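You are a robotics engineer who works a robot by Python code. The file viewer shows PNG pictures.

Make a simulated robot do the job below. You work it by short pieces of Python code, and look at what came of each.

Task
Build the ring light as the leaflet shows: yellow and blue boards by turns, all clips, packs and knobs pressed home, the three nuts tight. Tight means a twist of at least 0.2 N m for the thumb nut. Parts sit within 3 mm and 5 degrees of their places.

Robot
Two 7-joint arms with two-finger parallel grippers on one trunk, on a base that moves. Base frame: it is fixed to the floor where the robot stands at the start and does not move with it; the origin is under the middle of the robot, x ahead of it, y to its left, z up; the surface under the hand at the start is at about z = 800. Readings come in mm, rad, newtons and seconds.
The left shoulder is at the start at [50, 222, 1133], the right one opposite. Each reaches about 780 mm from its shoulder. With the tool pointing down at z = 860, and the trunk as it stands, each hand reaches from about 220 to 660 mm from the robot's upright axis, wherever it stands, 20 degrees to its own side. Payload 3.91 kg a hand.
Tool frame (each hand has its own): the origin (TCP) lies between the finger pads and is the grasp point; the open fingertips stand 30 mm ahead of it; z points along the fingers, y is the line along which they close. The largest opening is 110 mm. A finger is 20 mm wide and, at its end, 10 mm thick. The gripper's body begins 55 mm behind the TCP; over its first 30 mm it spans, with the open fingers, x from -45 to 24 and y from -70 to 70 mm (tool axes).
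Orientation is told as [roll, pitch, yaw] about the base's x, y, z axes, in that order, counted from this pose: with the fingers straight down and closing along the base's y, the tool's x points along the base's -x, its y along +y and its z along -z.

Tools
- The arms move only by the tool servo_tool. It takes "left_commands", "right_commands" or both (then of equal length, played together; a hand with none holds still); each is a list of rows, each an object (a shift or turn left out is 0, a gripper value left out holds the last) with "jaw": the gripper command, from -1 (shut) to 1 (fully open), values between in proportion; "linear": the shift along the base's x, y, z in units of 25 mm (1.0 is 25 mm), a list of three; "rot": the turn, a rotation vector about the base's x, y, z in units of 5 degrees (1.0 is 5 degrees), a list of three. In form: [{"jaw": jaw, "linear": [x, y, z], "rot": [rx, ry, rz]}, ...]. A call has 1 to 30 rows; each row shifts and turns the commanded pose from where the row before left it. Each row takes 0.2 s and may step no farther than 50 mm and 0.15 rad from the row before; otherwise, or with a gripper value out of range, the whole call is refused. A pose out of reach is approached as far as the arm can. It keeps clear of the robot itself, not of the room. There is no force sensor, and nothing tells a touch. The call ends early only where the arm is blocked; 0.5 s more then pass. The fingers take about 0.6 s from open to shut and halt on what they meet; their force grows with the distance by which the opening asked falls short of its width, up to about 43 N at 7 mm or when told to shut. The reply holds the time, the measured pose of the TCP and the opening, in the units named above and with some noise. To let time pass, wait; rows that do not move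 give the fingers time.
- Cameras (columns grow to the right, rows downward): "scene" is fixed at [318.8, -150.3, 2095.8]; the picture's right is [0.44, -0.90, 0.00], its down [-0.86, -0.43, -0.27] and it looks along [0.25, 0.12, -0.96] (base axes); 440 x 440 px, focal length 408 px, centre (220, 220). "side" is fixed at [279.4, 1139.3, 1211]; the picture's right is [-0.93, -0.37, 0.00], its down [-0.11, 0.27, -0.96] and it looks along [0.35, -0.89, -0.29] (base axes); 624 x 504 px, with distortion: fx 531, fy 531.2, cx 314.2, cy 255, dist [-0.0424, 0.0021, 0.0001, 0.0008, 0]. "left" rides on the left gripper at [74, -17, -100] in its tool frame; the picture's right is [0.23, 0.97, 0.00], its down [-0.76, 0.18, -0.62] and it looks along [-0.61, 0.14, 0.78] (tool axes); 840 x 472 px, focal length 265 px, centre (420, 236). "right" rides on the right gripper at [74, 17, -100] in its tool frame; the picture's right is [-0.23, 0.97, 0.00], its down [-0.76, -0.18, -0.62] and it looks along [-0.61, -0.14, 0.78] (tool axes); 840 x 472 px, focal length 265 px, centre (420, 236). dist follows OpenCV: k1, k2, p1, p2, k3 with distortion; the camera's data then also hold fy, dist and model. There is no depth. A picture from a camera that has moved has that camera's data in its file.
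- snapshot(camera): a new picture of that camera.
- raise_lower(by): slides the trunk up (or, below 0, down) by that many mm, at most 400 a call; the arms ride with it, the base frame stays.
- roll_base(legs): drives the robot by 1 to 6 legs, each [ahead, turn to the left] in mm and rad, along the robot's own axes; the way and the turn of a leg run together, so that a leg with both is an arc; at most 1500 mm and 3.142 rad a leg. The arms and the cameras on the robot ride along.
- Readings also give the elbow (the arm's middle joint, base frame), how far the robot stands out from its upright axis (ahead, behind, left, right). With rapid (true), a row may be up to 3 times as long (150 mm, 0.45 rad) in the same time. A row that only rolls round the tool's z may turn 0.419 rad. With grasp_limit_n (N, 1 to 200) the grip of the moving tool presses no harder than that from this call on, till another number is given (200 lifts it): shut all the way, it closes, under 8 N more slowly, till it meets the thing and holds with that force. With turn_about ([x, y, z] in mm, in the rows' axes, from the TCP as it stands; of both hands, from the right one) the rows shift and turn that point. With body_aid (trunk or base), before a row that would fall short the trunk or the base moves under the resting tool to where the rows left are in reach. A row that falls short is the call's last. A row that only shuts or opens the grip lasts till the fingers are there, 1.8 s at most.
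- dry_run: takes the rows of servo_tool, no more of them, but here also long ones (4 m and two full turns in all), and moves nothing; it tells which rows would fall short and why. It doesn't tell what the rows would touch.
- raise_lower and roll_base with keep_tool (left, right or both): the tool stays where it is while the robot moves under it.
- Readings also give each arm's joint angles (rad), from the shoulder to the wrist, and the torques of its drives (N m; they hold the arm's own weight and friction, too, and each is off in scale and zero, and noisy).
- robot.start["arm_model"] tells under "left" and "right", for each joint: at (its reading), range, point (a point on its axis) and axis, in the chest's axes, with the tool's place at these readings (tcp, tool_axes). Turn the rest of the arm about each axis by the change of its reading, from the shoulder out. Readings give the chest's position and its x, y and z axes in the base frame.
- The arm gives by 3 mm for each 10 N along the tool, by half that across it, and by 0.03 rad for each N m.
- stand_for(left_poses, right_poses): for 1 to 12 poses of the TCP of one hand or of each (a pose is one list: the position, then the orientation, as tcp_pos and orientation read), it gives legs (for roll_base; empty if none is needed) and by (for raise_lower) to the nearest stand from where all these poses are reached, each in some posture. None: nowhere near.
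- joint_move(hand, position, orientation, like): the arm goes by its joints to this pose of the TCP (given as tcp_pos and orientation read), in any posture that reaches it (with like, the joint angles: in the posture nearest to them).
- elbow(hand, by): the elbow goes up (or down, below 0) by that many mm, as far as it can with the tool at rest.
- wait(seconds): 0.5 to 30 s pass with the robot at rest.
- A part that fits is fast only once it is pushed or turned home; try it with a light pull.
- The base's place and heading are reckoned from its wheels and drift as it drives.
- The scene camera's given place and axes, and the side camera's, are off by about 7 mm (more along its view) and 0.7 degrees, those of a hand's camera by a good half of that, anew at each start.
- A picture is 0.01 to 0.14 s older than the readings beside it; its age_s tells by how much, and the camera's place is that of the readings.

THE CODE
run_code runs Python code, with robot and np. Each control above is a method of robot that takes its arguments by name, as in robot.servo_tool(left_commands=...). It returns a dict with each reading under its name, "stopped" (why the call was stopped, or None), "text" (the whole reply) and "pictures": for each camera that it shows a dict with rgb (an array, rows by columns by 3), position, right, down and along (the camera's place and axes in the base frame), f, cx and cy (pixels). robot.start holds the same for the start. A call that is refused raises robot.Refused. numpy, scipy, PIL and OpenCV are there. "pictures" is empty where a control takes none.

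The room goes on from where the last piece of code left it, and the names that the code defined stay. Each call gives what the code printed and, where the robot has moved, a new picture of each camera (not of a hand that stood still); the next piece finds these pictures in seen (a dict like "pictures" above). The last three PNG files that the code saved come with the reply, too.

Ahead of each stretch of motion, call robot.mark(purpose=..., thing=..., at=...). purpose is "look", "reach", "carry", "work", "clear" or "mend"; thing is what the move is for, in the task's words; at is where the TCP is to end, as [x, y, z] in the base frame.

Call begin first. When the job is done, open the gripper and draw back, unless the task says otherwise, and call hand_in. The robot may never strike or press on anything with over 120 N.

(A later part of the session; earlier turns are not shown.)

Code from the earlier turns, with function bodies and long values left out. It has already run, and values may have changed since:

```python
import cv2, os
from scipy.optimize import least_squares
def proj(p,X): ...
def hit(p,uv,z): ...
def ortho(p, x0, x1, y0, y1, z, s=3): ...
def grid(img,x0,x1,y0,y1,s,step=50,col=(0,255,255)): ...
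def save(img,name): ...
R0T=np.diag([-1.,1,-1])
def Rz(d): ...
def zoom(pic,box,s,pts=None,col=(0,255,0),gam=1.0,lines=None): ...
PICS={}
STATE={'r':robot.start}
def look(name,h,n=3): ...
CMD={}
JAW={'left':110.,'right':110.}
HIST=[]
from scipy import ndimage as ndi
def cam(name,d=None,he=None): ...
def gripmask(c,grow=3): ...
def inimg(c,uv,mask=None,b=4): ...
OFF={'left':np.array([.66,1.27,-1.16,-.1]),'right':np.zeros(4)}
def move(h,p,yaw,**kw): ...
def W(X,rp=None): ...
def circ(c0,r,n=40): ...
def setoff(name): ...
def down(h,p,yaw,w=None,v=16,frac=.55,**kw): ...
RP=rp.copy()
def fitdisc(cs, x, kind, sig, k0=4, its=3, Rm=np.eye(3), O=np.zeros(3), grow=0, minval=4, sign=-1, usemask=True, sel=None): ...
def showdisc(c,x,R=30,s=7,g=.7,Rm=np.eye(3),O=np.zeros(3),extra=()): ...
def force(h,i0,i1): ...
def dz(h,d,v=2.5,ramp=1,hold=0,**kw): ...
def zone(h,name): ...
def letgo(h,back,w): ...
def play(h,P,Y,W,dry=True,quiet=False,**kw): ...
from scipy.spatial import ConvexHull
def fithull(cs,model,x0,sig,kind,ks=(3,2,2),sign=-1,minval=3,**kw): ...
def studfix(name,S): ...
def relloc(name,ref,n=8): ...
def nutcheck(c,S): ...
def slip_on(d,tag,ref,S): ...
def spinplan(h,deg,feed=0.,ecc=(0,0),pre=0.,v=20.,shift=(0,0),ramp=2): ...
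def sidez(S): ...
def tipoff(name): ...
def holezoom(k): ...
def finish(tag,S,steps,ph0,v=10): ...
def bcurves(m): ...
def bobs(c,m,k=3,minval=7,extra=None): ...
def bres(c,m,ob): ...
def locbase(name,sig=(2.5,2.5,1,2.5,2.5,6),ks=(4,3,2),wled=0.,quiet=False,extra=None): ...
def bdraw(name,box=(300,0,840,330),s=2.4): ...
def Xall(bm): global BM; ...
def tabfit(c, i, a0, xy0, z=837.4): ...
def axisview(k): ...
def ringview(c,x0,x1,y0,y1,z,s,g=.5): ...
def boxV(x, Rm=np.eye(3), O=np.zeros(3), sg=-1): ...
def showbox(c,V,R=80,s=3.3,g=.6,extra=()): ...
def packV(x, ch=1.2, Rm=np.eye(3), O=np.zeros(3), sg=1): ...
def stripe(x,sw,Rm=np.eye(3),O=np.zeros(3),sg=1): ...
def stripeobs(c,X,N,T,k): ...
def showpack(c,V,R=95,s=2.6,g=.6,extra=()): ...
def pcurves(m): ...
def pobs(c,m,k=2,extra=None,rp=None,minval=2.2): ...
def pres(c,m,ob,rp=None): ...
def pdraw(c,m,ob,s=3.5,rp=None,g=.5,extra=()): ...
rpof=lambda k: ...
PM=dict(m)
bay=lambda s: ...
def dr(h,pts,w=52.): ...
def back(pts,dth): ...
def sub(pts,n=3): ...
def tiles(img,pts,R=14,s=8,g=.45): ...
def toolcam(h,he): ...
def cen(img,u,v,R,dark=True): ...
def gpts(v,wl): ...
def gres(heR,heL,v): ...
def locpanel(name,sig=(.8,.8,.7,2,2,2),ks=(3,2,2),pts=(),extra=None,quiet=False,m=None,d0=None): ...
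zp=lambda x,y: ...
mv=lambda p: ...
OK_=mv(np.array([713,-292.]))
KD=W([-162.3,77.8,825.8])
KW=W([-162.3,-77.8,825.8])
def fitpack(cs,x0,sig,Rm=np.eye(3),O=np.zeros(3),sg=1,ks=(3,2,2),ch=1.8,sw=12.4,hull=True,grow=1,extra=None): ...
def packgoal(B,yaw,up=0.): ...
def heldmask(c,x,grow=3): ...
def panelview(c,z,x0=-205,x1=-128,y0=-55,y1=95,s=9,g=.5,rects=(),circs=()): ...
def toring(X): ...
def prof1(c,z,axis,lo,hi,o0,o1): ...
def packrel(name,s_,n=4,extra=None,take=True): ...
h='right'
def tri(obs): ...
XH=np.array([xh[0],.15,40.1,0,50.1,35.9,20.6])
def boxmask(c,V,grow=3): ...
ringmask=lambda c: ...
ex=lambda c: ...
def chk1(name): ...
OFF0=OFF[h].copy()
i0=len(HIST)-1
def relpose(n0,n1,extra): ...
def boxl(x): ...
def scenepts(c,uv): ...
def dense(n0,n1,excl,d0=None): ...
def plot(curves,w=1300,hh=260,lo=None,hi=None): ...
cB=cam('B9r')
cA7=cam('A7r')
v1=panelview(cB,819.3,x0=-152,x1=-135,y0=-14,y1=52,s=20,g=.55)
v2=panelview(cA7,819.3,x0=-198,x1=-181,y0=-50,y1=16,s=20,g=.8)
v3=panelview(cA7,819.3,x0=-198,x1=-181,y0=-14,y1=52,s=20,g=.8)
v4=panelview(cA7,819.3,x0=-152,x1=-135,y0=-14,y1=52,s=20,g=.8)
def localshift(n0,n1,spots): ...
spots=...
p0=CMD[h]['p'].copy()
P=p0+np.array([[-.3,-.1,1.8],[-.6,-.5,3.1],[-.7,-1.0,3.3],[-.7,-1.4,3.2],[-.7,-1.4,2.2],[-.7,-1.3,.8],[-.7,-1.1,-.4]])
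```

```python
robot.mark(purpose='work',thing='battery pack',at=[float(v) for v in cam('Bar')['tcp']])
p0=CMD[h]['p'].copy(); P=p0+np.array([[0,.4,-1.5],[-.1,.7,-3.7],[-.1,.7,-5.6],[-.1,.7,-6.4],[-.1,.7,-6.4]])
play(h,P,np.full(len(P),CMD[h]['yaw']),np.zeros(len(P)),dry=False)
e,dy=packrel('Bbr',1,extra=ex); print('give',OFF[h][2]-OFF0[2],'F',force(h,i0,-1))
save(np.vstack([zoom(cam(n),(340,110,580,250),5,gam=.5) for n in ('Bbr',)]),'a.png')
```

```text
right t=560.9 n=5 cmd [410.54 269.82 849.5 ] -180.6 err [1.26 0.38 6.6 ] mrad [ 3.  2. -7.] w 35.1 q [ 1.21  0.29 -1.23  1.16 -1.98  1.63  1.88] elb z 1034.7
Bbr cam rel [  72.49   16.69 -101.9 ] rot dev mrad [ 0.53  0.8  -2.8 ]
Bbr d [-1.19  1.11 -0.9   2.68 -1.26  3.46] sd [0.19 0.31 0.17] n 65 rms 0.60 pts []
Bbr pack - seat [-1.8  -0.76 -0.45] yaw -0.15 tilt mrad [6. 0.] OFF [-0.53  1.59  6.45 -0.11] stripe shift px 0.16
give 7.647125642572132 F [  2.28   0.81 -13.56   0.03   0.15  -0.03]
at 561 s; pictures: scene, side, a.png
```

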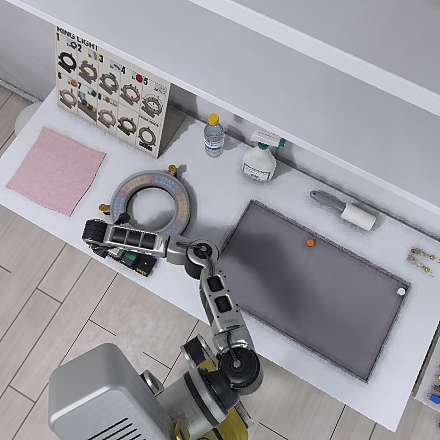

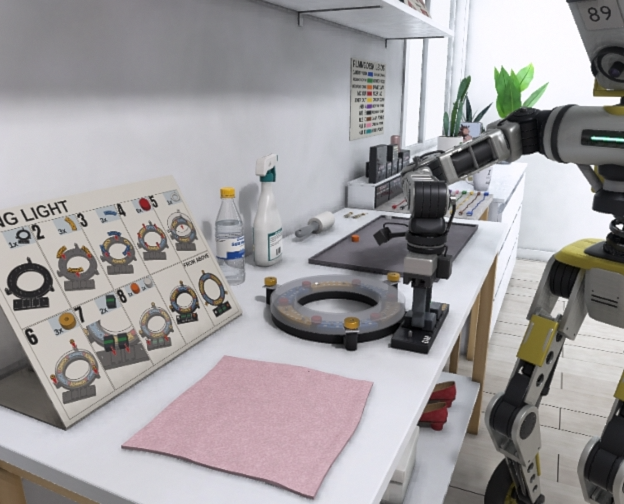

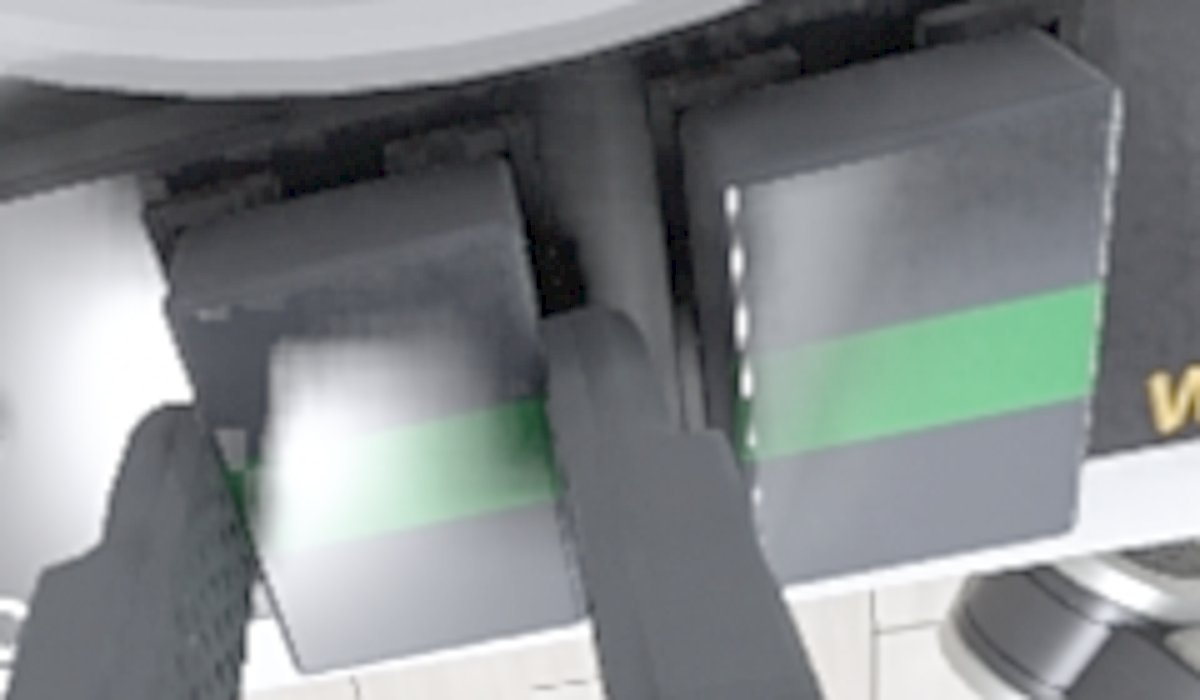

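```python
dz(h,11.3,v=2.6)
e,dy=packrel('Bcr',1,extra=ex); print('give',OFF[h][2]-OFF0[2],'F',force(h,i0,-1))
look('Bcr',h,10); packrel('Bcr',1,extra=ex,take=False)
save(panelview(cam('Bcr'),838,x0=-200,x1=-120,y0=-55,y1=55,s=11,g=.6),'b.png')
```

```text
right t=562.4 n=6 cmd [410.54 269.82 860.8 ] -180.6 err [ 0.76 -1.52 -5.8 ] mrad [ 0.  0. -3.] w 35.1 q [ 1.21  0.3  -1.23  1.18 -1.98  1.64  1.88] elb z 1034.5
Bcr cam rel [  74.2    15.47 -101.7 ] rot dev mrad [ 1.2   0.17 -1.6 ]
Bcr d [-1.64  2.69  0.14  2.76 -1.09  3.25] sd [0.17 0.3  0.17] n 62 rms 0.43 pts []
Bcr pack - seat [-2.01 -0.68 -0.58] yaw 0.03 tilt mrad [ 3. -1.] OFF [-0.8   1.78 -4.98  0.08] stripe shift px 0.09
give -3.7814927307456854 F [ 1.93 -3.45  7.35 -0.05  0.06 -0.04]
Bcr cam rel [  74.2    15.47 -101.7 ] rot dev mrad [ 1.2   0.17 -1.6 ]
Bcr d [-1.61  2.7   0.14  2.67 -1.12  2.84] sd [0.17 0.3  0.17] n 62 rms 0.49 pts []
Bcr pack - seat [-1.97 -0.67 -0.58] yaw 0.01 tilt mrad [ 3. -1.] OFF [-0.76  1.79 -4.98  0.05] stripe shift px 0.12
at 562 s; pictures: scene, side, b.png
```

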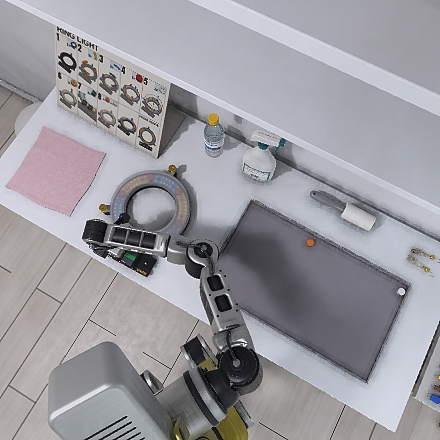

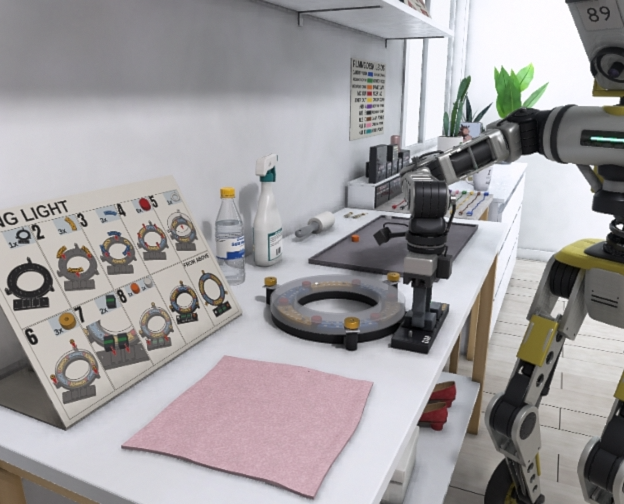

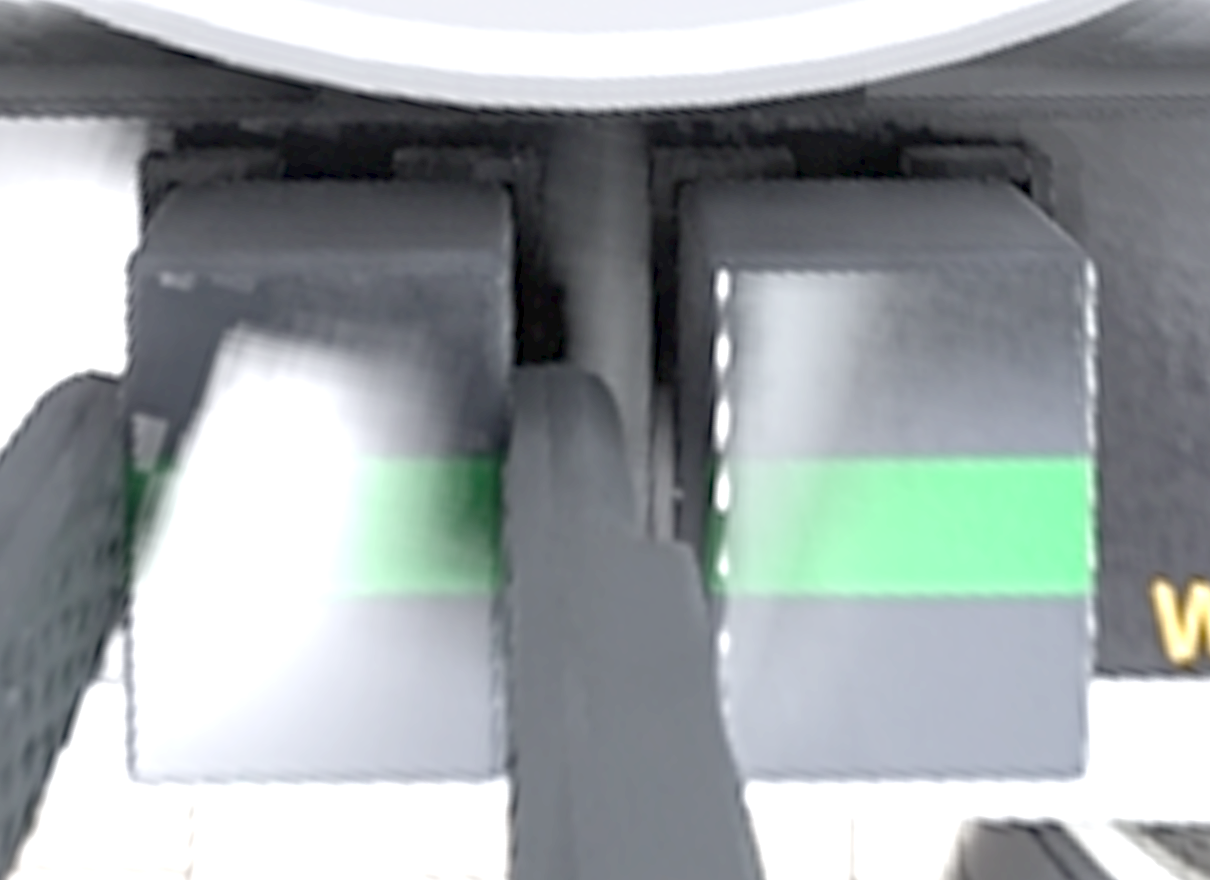

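```python
cs=[cam(n) for n in ('B1r','B2r','B3r')]
for c in cs:
    x,sd,n=fitdisc([c],[703,-583,822,11],'gray',[5,5,.01,.5],k0=5); print(x,n)
xw,sd,n=fitdisc(cs,[703,-583,822,11],'gray',[5,5,4,.5],k0=5); print('joint',xw,sd,n)
save(np.hstack([showdisc(c,xw,R=38,s=5.6,g=1.,extra=[circ([xw[0],xw[1],804.2],xw[3])]) for c in cs]),'a.png')
ims=[]
for n in ('A5r','A7r','B4r','Bcr'):
    c=cam(n); ims.append(np.vstack([zoom(c,(*(proj(c,K)[0].astype(int)-16),*(proj(c,K)[0].astype(int)+16)),10,gam=.6,pts=proj(c,np.array([K,K-[0,0,9.5]]))) for K in (KD,KW)]))
save(np.hstack(ims),'b.png')
ims=[]
for n in ('A0r','Ze'):
    c=cam(n); u=proj(c,[*OK_,815])[0].astype(int); ims.append(zoom(c,(u[0]-35,u[1]-30,u[0]+35,u[1]+30),8,gam=.7,lines=[proj(c,circ([*OK_,z],11)) for z in (804.2,822)]))
save(np.hstack(ims),'c.png')
```

```text
[ 702.51 -582.97  822.     10.76] [69]
[ 702.62 -581.54  822.     10.66] [69]
[ 703.86 -581.84  822.     10.75] [71]
joint [ 706.16 -584.45  839.72    9.64] [0.25 0.15 1.37 0.12] [70, 72, 43]
at 562 s; pictures: a.png, b.png, c.png
```

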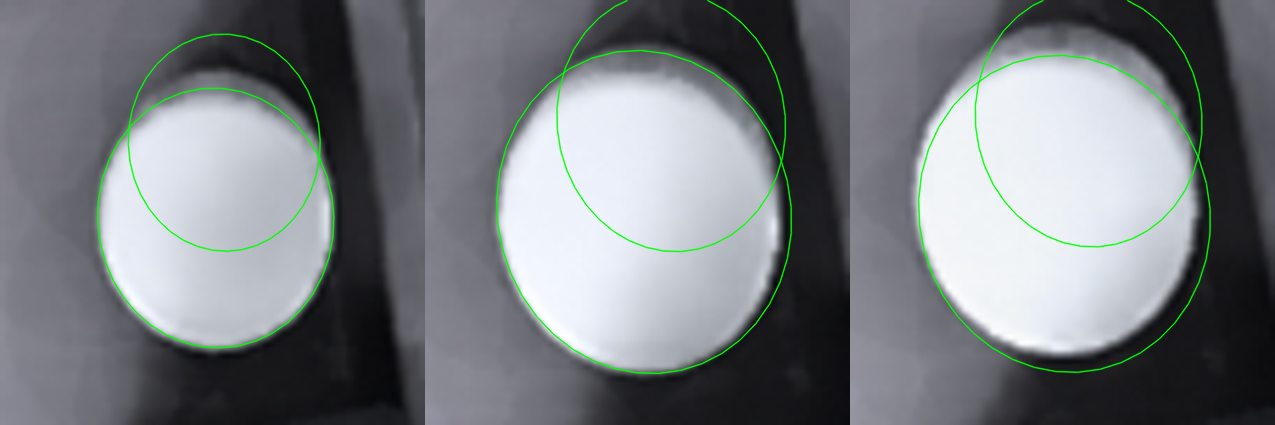

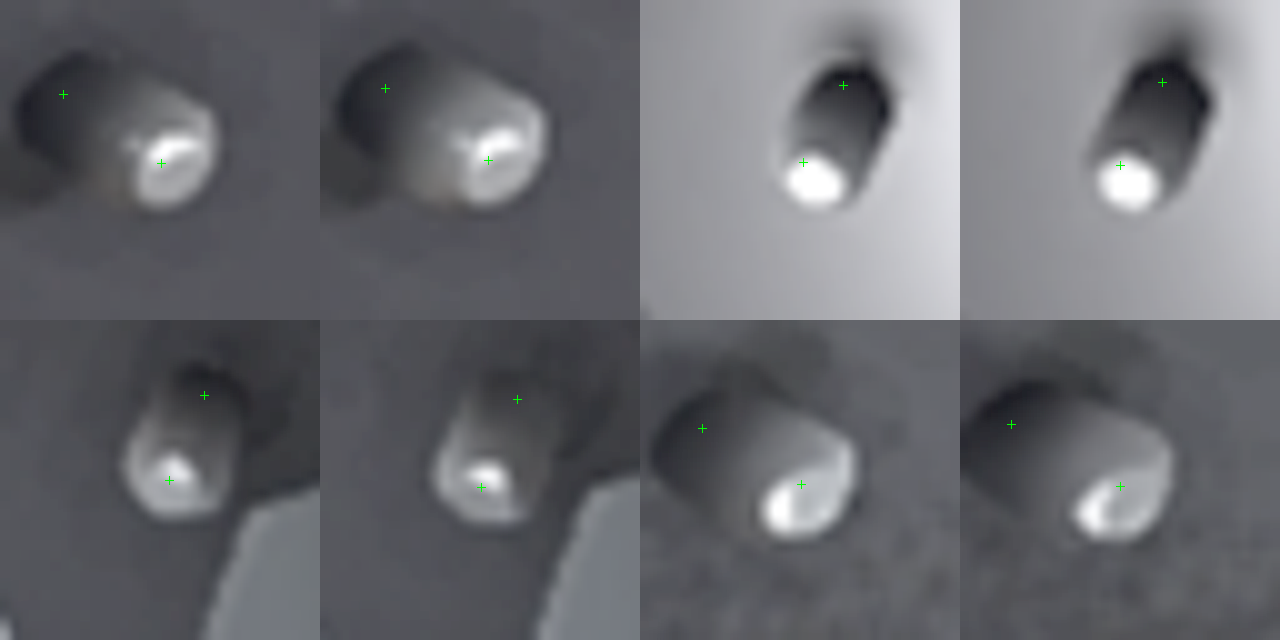

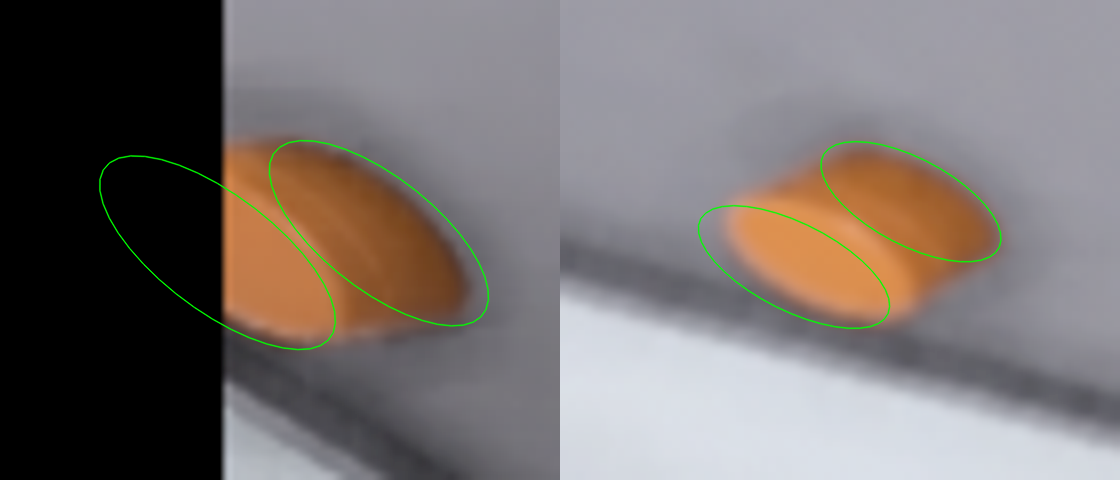

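```python
h='right'
robot.mark(purpose='clear',thing='battery pack',at=[412.,272.,890.])
letgo(h,3.6,41)
print('opening',STATE['r']['right_grip_width']); assert STATE['r']['right_grip_width']>39
zone(h,'cornerR'); WK=np.array([703.0,-582.1])
robot.mark(purpose='reach',thing='white knob',at=[703.,-582.,838.])
move(h,[*WK,862],-92.7,zc=893,lift=24,drop=0,w=30,wwin=(.3,.3001),vxy=44)
look('C1r',h,5); setoff('C1r'); print(OFF[h]); c=cam('C1r')
save(showdisc(c,np.r_[WK,818.5,11],R=75,s=6,g=.8,extra=[circ([*WK,804.2],11)]),'a.png')
```

```text
right t=563.2 n=2 cmd [410.54 269.82 857.2 ] -180.6 err [ 2.16  0.68 -0.7 ] mrad [ 2. -0. -3.] w 40.8 q [ 1.21  0.3  -1.23  1.17 -1.98  1.63  1.88] elb z 1035.6
opening 40.8
right t=568.6 n=25 cmd [ 702.1 -583.4  864.3] -92.7 err [ 1.4 -1.4  0.7] mrad [ 6. -5. -7.] w 29.5 q [ 1.47  2.09 -2.05  0.71 -1.09  1.25 -1.92] elb z 1134.4
C1r cam rel [ 75.6   18.86 -99.56] rot dev mrad [ 3.68 -1.22 -1.47]
[ 2.13 -0.83  0.56 -0.36]
at 569 s; pictures: scene, right, side, a.png
```

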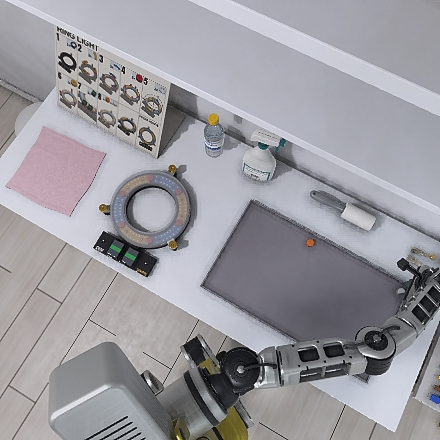

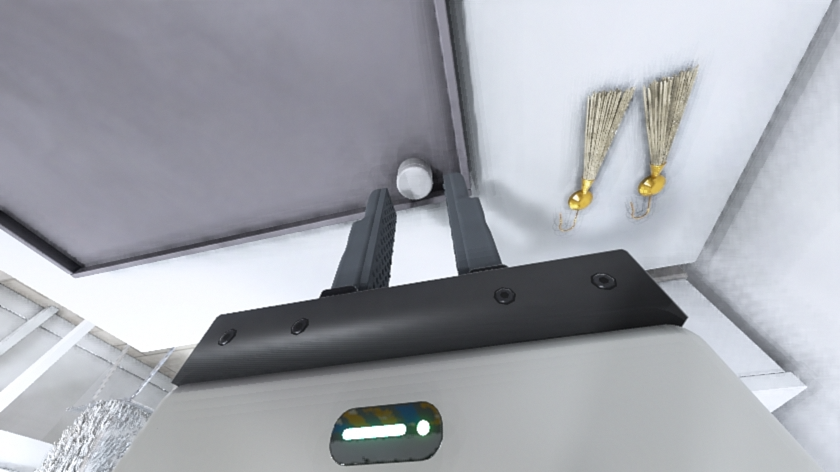

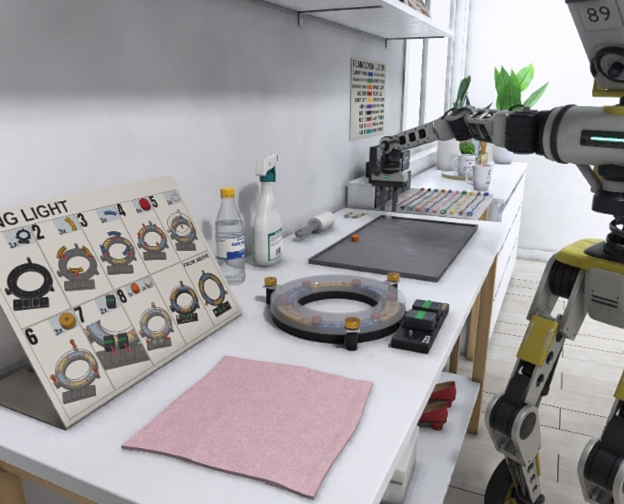

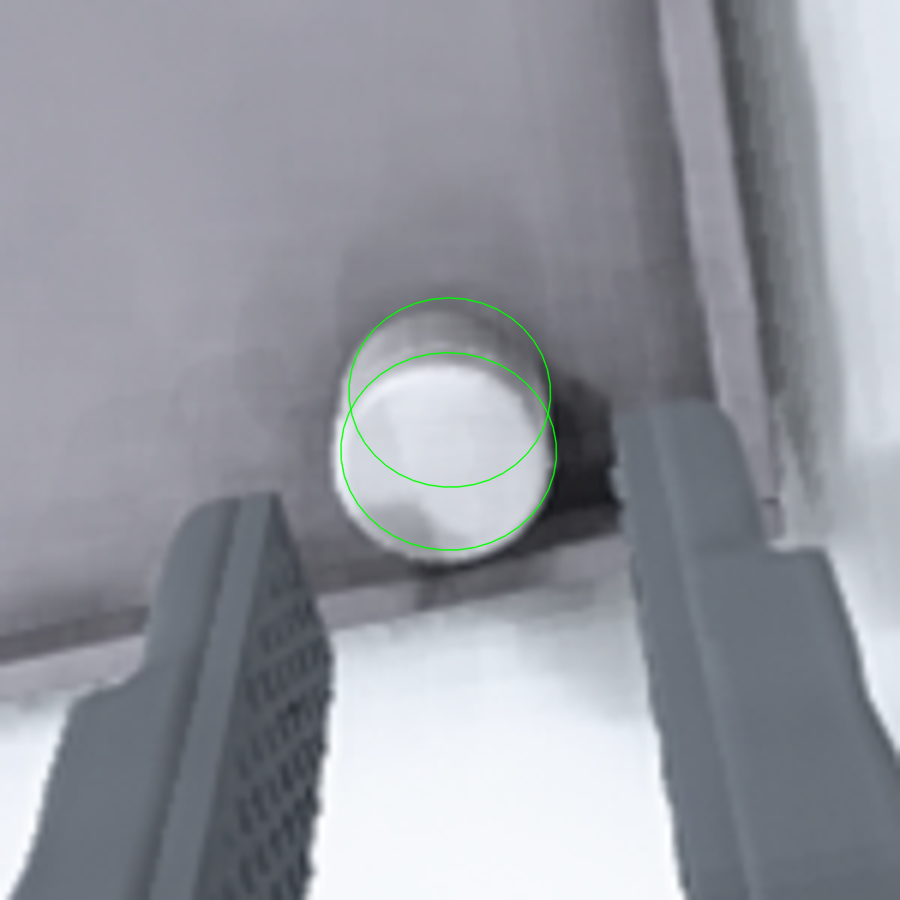

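```python
def knobV(x,Rm=np.eye(3),O=np.zeros(3),sg=1,rr=1.0):
    # x = cx, cy, zbottom, r, H
    a_=np.radians(np.arange(0,360,7.5)); U=np.stack([np.cos(a_),np.sin(a_),0*a_],1); V=[]
    for r_,z in ((x[3]-rr,0),(x[3]-.29*rr,.29*rr),(x[3],rr),(x[3],x[4]-rr),(x[3]-.29*rr,x[4]-.29*rr),(x[3]-rr,x[4])): V.append(U*r_+[0,0,sg*z])
    return O+(x[:3]+np.vstack(V))@Rm.T
def fitknob(cs,x0,sig,kind,sign,Rm=np.eye(3),O=np.zeros(3),sg=1,ks=(3,2,2),minval=3,**kw):
    x,sd,n,rms=fithull(cs,lambda x: knobV(x,Rm,O,sg),x0,sig,kind,ks=ks,sign=sign,minval=minval,**kw); print('knob',x,'sd',sd,n,'rms %.2f'%rms); return x
# size of the orange twin from oblique views
for n in ('Ze','A0r'): print(n,end=' '); fitknob([cam(n)],[*OK_,804,11,15],[6,6,.01,.5,3],'redraw',-1,ks=(5,3,2,2))
cand=[n for n,p in PICS.items() if p.get('hand') and inimg(cam(n),proj(cam(n),[*OK_,812]),gripmask(cam(n),14),22)[0] and (np.r_[OK_,812]-cam(n)['position'])@cam(n)['along']>60]
cand=sorted(cand,key=lambda n:np.linalg.norm(cam(n)['position']-np.r_[OK_,812]))[:8]
for n in cand:
    print(n,'%.0f'%np.linalg.norm(cam(n)['position']-np.r_[OK_,812]),end=' ')
    try: fitknob([cam(n)],[*OK_,804,11,15],[8,8,.01,.5,3],'redraw',-1,ks=(6,3,2,2))
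    except Exception as ex_: print(ex_)
c=cam('C1r'); xk=fitknob([c],[702.5,-583.3,804,11,14.5],[3,3,.01,.3,1.5],'gray',0,ks=(2,2,2))
save(showpack(c,knobV(xk),R=32,s=12,g=.9),'a.png')
save(grid(ortho(c,670,750,-615,-555,811,10),670,750,-615,-555,10,10),'b.png')
```

```text
Ze knob [ 717.92 -266.44  804.     10.52   15.53] sd [0.3  0.25 0.01 0.16 0.33] 38 rms 0.21
A0r knob [ 718.68 -268.17  804.     10.7    15.47] sd [0.18 0.18 0.01 0.1  0.52] 33 rms 0.08
I1 137 knob [ 715.35 -266.    804.     10.94   15.77] sd [0.05 0.09 0.01 0.06 0.31] 113 rms 0.31
I0 157 knob [ 715.31 -265.42  804.     10.97   15.35] sd [0.06 0.1  0.01 0.07 0.39] 104 rms 0.32
H1 167 knob [ 715.68 -266.43  804.     10.89   14.7 ] sd [0.08 0.1  0.01 0.05 0.17] 84 rms 0.23
H2 167 knob [ 714.66 -266.21  804.     10.94   14.74] sd [0.08 0.1  0.01 0.05 0.17] 84 rms 0.23
H0 186 knob [ 714.99 -267.1   804.     10.91   14.91] sd [0.11 0.14 0.01 0.07 0.29] 66 rms 0.26
K0 214 knob [ 716.52 -266.5   804.     11.02   15.04] sd [0.08 0.03 0.01 0.05 0.12] 138 rms 0.25
Ze 521 knob [ 717.91 -266.43  804.     10.52   15.53] sd [0.29 0.25 0.01 0.16 0.33] 38 rms 0.21
N1d0 729 numpy/_core/fromnumeric.py:3860: RuntimeWarning: Mean of empty slice.
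  return _methods._mean(a, axis=axis, dtype=dtype,
numpy/_core/_methods.py:144: RuntimeWarning: invalid value encountered in scalar divide
  ret = ret.dtype.type(ret / rcount)
knob [ 717.17 -266.55  804.     11.     15.  ] sd [8.   8.   0.01 0.5  3.  ] 0 rms nan
knob [ 701.9  -583.16  804.     11.19   15.07] sd [0.08 0.15 0.01 0.08 0.44] 59 rms 0.31
at 569 s; pictures: a.png, b.png
```

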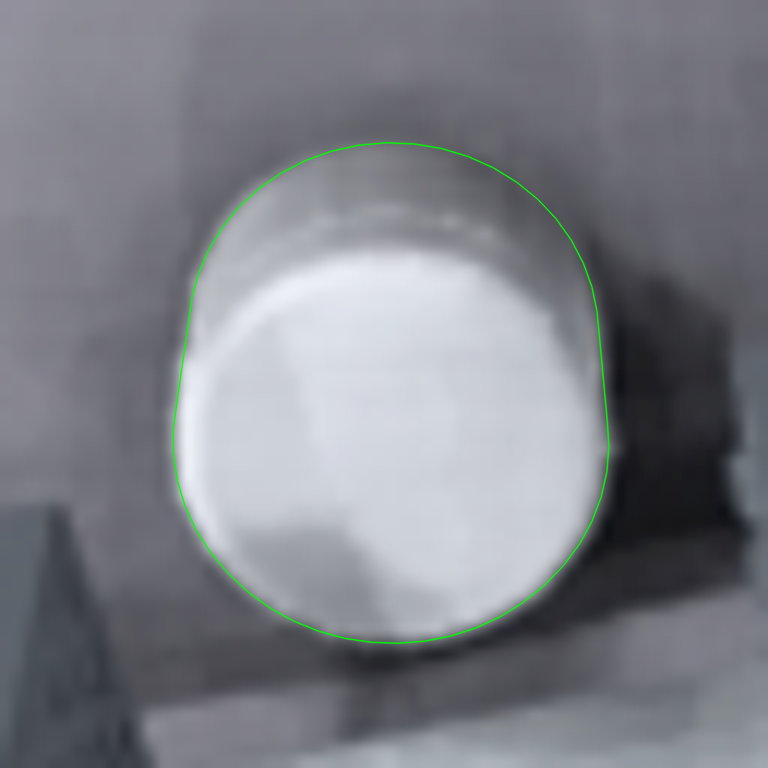

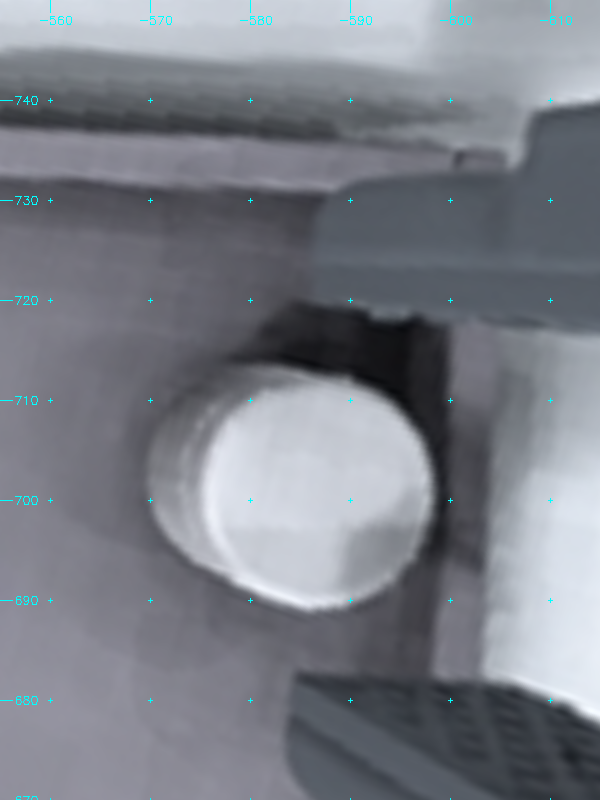

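```python
OFF[h][2]=0.
down(h,[xk[0]-.5,xk[1]+.3,838.6],-92.7,v=8,frac=.5)
look('C2r',h,4); c=cam('C2r'); xk2=fitknob([c],xk,[3,3,.01,.1,.2],'gray',0,ks=(3,2,2)); print('tcp',c['tcp'],'knob in tool',c['R'].T@(xk2[:3]-c['tcp']))
save(showpack(c,knobV(xk2),R=50,s=8,g=.9),'a.png')
```

```text
right t=570.1 n=6 cmd [ 699.27 -582.04  838.6 ] -92.3 err [ 2.33  0.44 -2.2 ] mrad [ 5. -4. -6.] w 29.5 q [ 1.57  2.07 -2.16  0.7  -1.09  1.2  -1.93] elb z 1121.1
C2r cam rel [  74.31   17.74 -100.76] rot dev mrad [ 0.8  -4.02  1.01]
knob [ 702.92 -581.54  804.     11.15   14.93] sd [0.06 0.09 0.01 0.05 0.17] 66 rms 0.33
tcp [ 701.87 -581.57  836.77] knob in tool [-0.01  0.93 32.77]
at 570 s; pictures: scene, right, side, a.png
```

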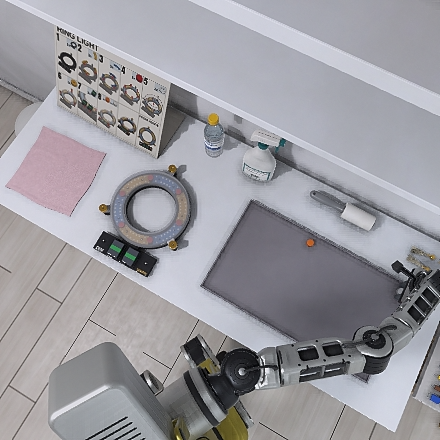

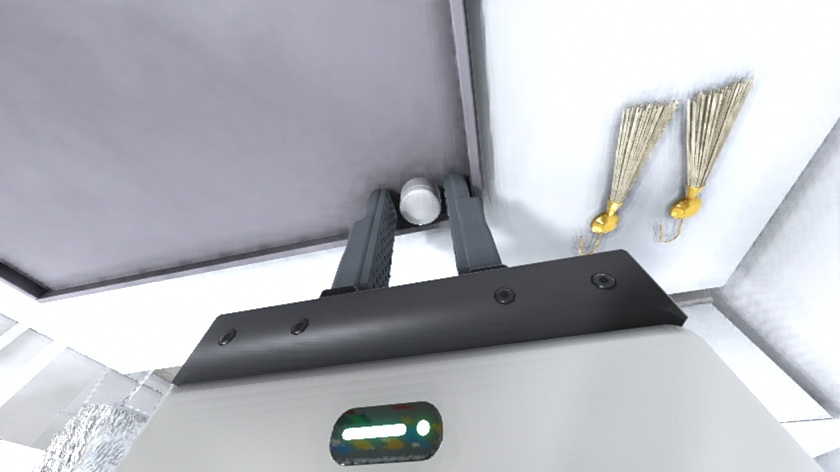

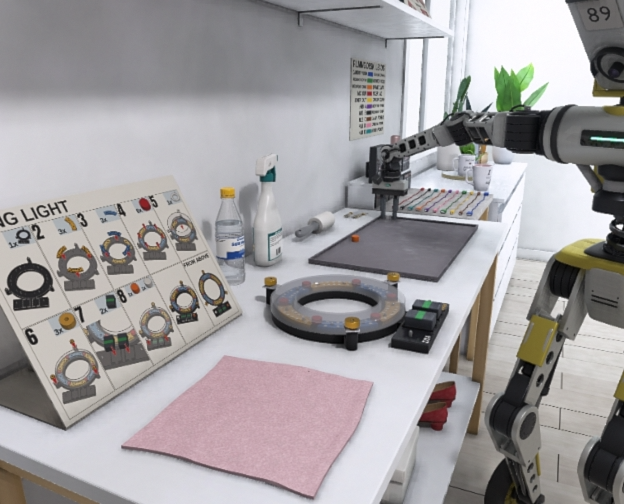

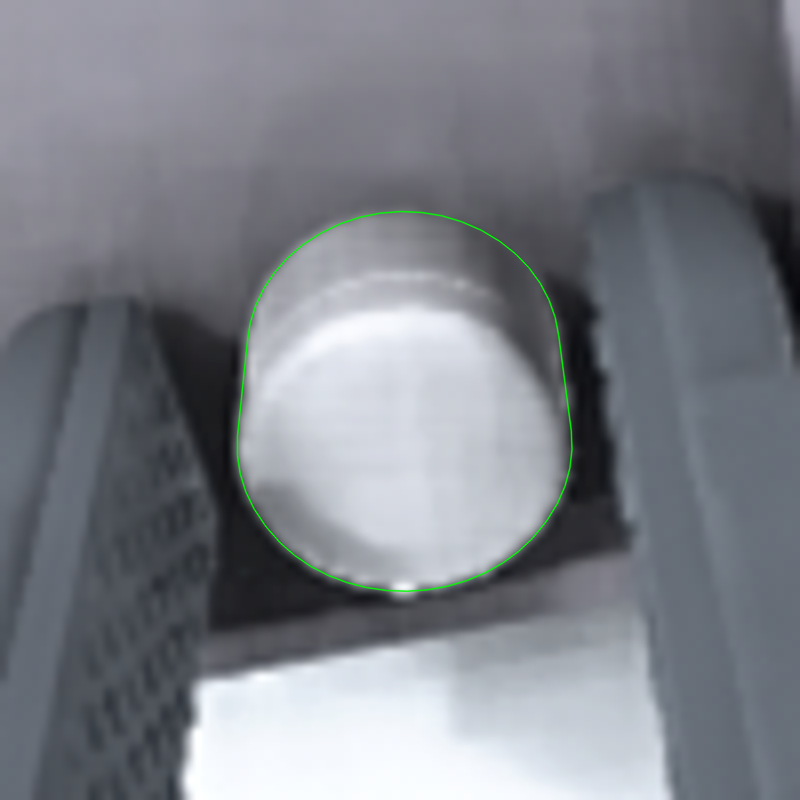

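```python
play(h,[CMD[h]['p']+[0,0,1.2],CMD[h]['p']+[0,0,1.2]],[CMD[h]['yaw']]*2,[JAW[h],0],dry=False,grasp_limit_n=200)
look('C3r',h,8); c=cam('C3r'); print([cam(n)['tcp'] for n in ('C1r','C2r','C3r')])
def corner_tiles(names,pts):
    return np.vstack([np.hstack([zoom(cam(n),(*(proj(cam(n),p)[0].astype(int)-14),*(proj(cam(n),p)[0].astype(int)+14)),8,gam=.6,pts=proj(cam(n),p)) for n in names]) for p in pts])
NC=hit(cam('C2r'),np.array([42,297.]),811); print(NC)
save(corner_tiles(['B1r','B2r','B3r','C1r','C2r','C3r'],[NC]),'b.png')
zb=c['tcp'][2]-804.
XK=fitknob([c],[0,0.1,zb,11.1,15],[3,.5,1.,.1,.1],'gray',0,Rm=c['R'],O=c['tcp'],sg=-1,ks=(2,2,2),grow=0,usemask=False)
save(showpack(c,knobV(XK,c['R'],c['tcp'],-1),R=40,s=10,g=.9),'a.png')
```

```text
right t=570.8 n=2 cmd [ 699.27 -582.04  839.8 ] -92.3 err [ 1.93  1.54 -1.5 ] mrad [ 4. -4. -5.] w 20.8 q [ 1.55  2.08 -2.15  0.71 -1.09  1.2  -1.92] elb z 1123.9
C3r cam rel [ 73.03  16.76 -99.64] rot dev mrad [ 0.52 -1.29 -1.37]
[array([ 704.23, -584.23,  864.86]), array([ 701.87, -581.57,  836.77]), array([ 701.1 , -580.91,  838.18])]
[ 413.07 -582.1   811.  ]
knob [-0.95 -0.38 33.7  11.06 15.05] sd [0.43 0.15 0.74 0.08 0.1 ] 59 rms 0.61
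at 571 s; pictures: scene, right, side, b.png, a.png
```

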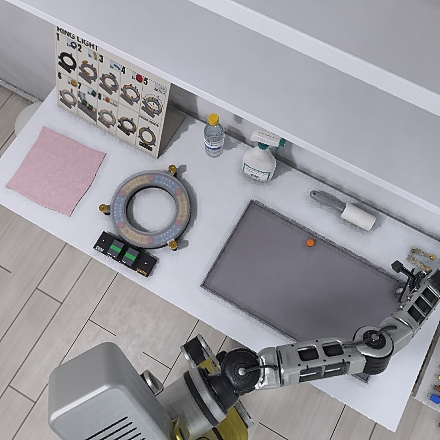

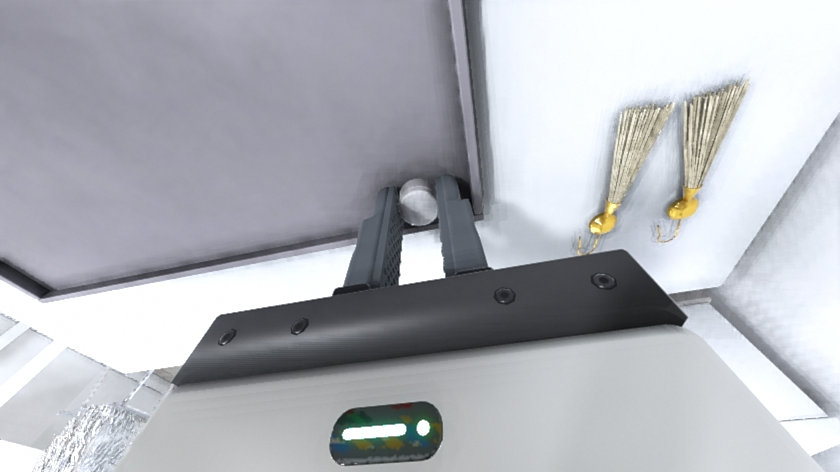

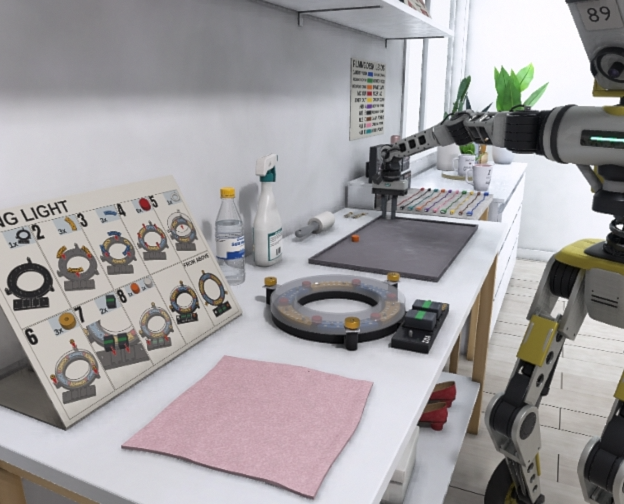

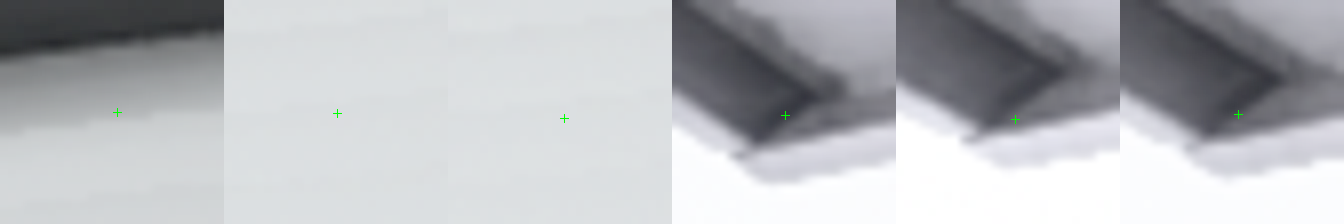

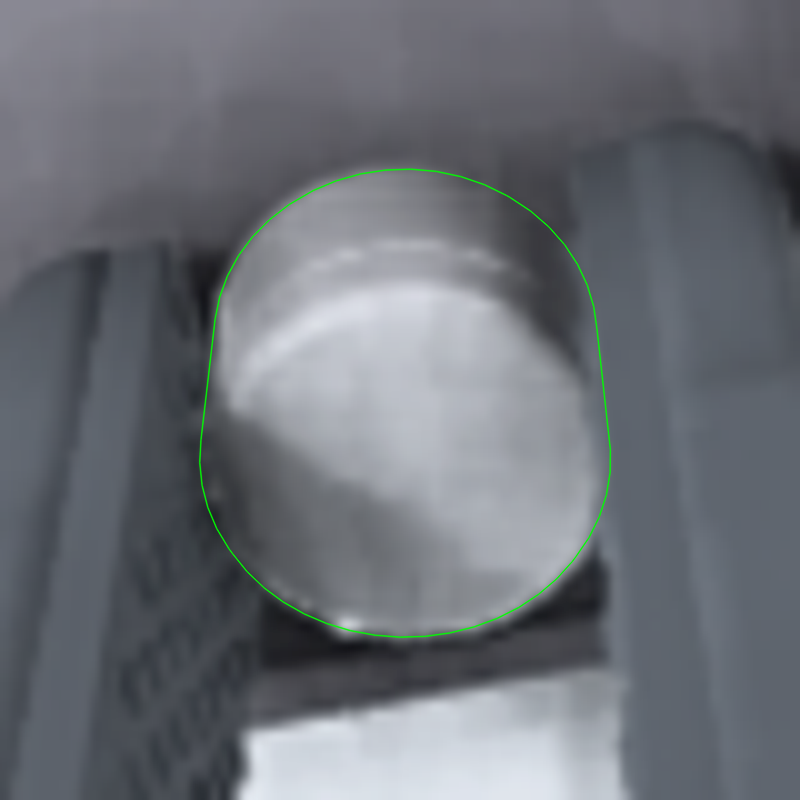

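```python
h='right'; XK=np.array([-.9,0.,34.,11.,15.]); yw=RP[2]
OFF[h]=np.array([1.5,2.2,-1.3,.1]); SH={1:np.array([-162.1,78.,826.3]),-1:np.array([-162.1,-77.6,826.3])}
def knobgoal(S,yaw): return np.array(S,float)-Rz(yaw)@R0T@XK[:3]
g=knobgoal(W(SH[1]),yw); robot.mark(purpose='carry',thing='white knob',at=[float(v) for v in g-[0,0,9]])
move(h,g+[0,0,38],yw,zc=902,lift=18,drop=0,vxy=44)
look('C4r',h,10); c=cam('C4r')
PKA=[np.array([*W([-166.9,y_,816.5]),RP[2],50.1,35.9,20.6]) for y_ in (-26.6,27.4)]
def exk(c): return boxmask(c,knobV(XK,c['R'],c['tcp'],-1),3)|boxmask(c,packV(PKA[0],.5),3)|boxmask(c,packV(PKA[1],.5),3)
c=locpanel('C4r',sig=(1.5,1.5,.8,2.5,2.5,3),ks=(4,3,2,2),extra=exk(c)); setoff('C4r'); print(OFF[h])
save(pdraw(c,PM,PICS['C4r']['pob'],4),'a.png')
u=proj(c,W(SH[1]))[0].astype(int)
save(zoom(c,(u[0]-36,u[1]-20,u[0]+36,u[1]+66),12,gam=.7,pts=proj(c,W(np.array([SH[1],SH[1]-[0,0,10]]))),lines=[proj(c,knobV(XK,c['R'],c['tcp'],-1))[ConvexHull(proj(c,knobV(XK,c['R'],c['tcp'],-1))).vertices]]),'b.png')
```

```text
right t=576.5 n=26 cmd [415.26 320.7  899.6 ] -0.6 err [ 5.24  0.9  -0.4 ] mrad [ 3. -2. -6.] w 20.8 q [ 1.4   0.11 -1.32  0.78 -1.86  1.6  -1.42] elb z 1088.1
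C4r cam rel [ 73.83  18.94 -99.69] rot dev mrad [-0.17 -0.83 -1.61]
C4r d [-0.99  2.3  -0.5   0.75  0.15  4.52] sd [0.28 0.76 0.62] n 71 rms 0.10 pts []
[ 4.35  4.   -1.01 -0.05]
at 576 s; pictures: scene, right, side, a.png, b.png
```

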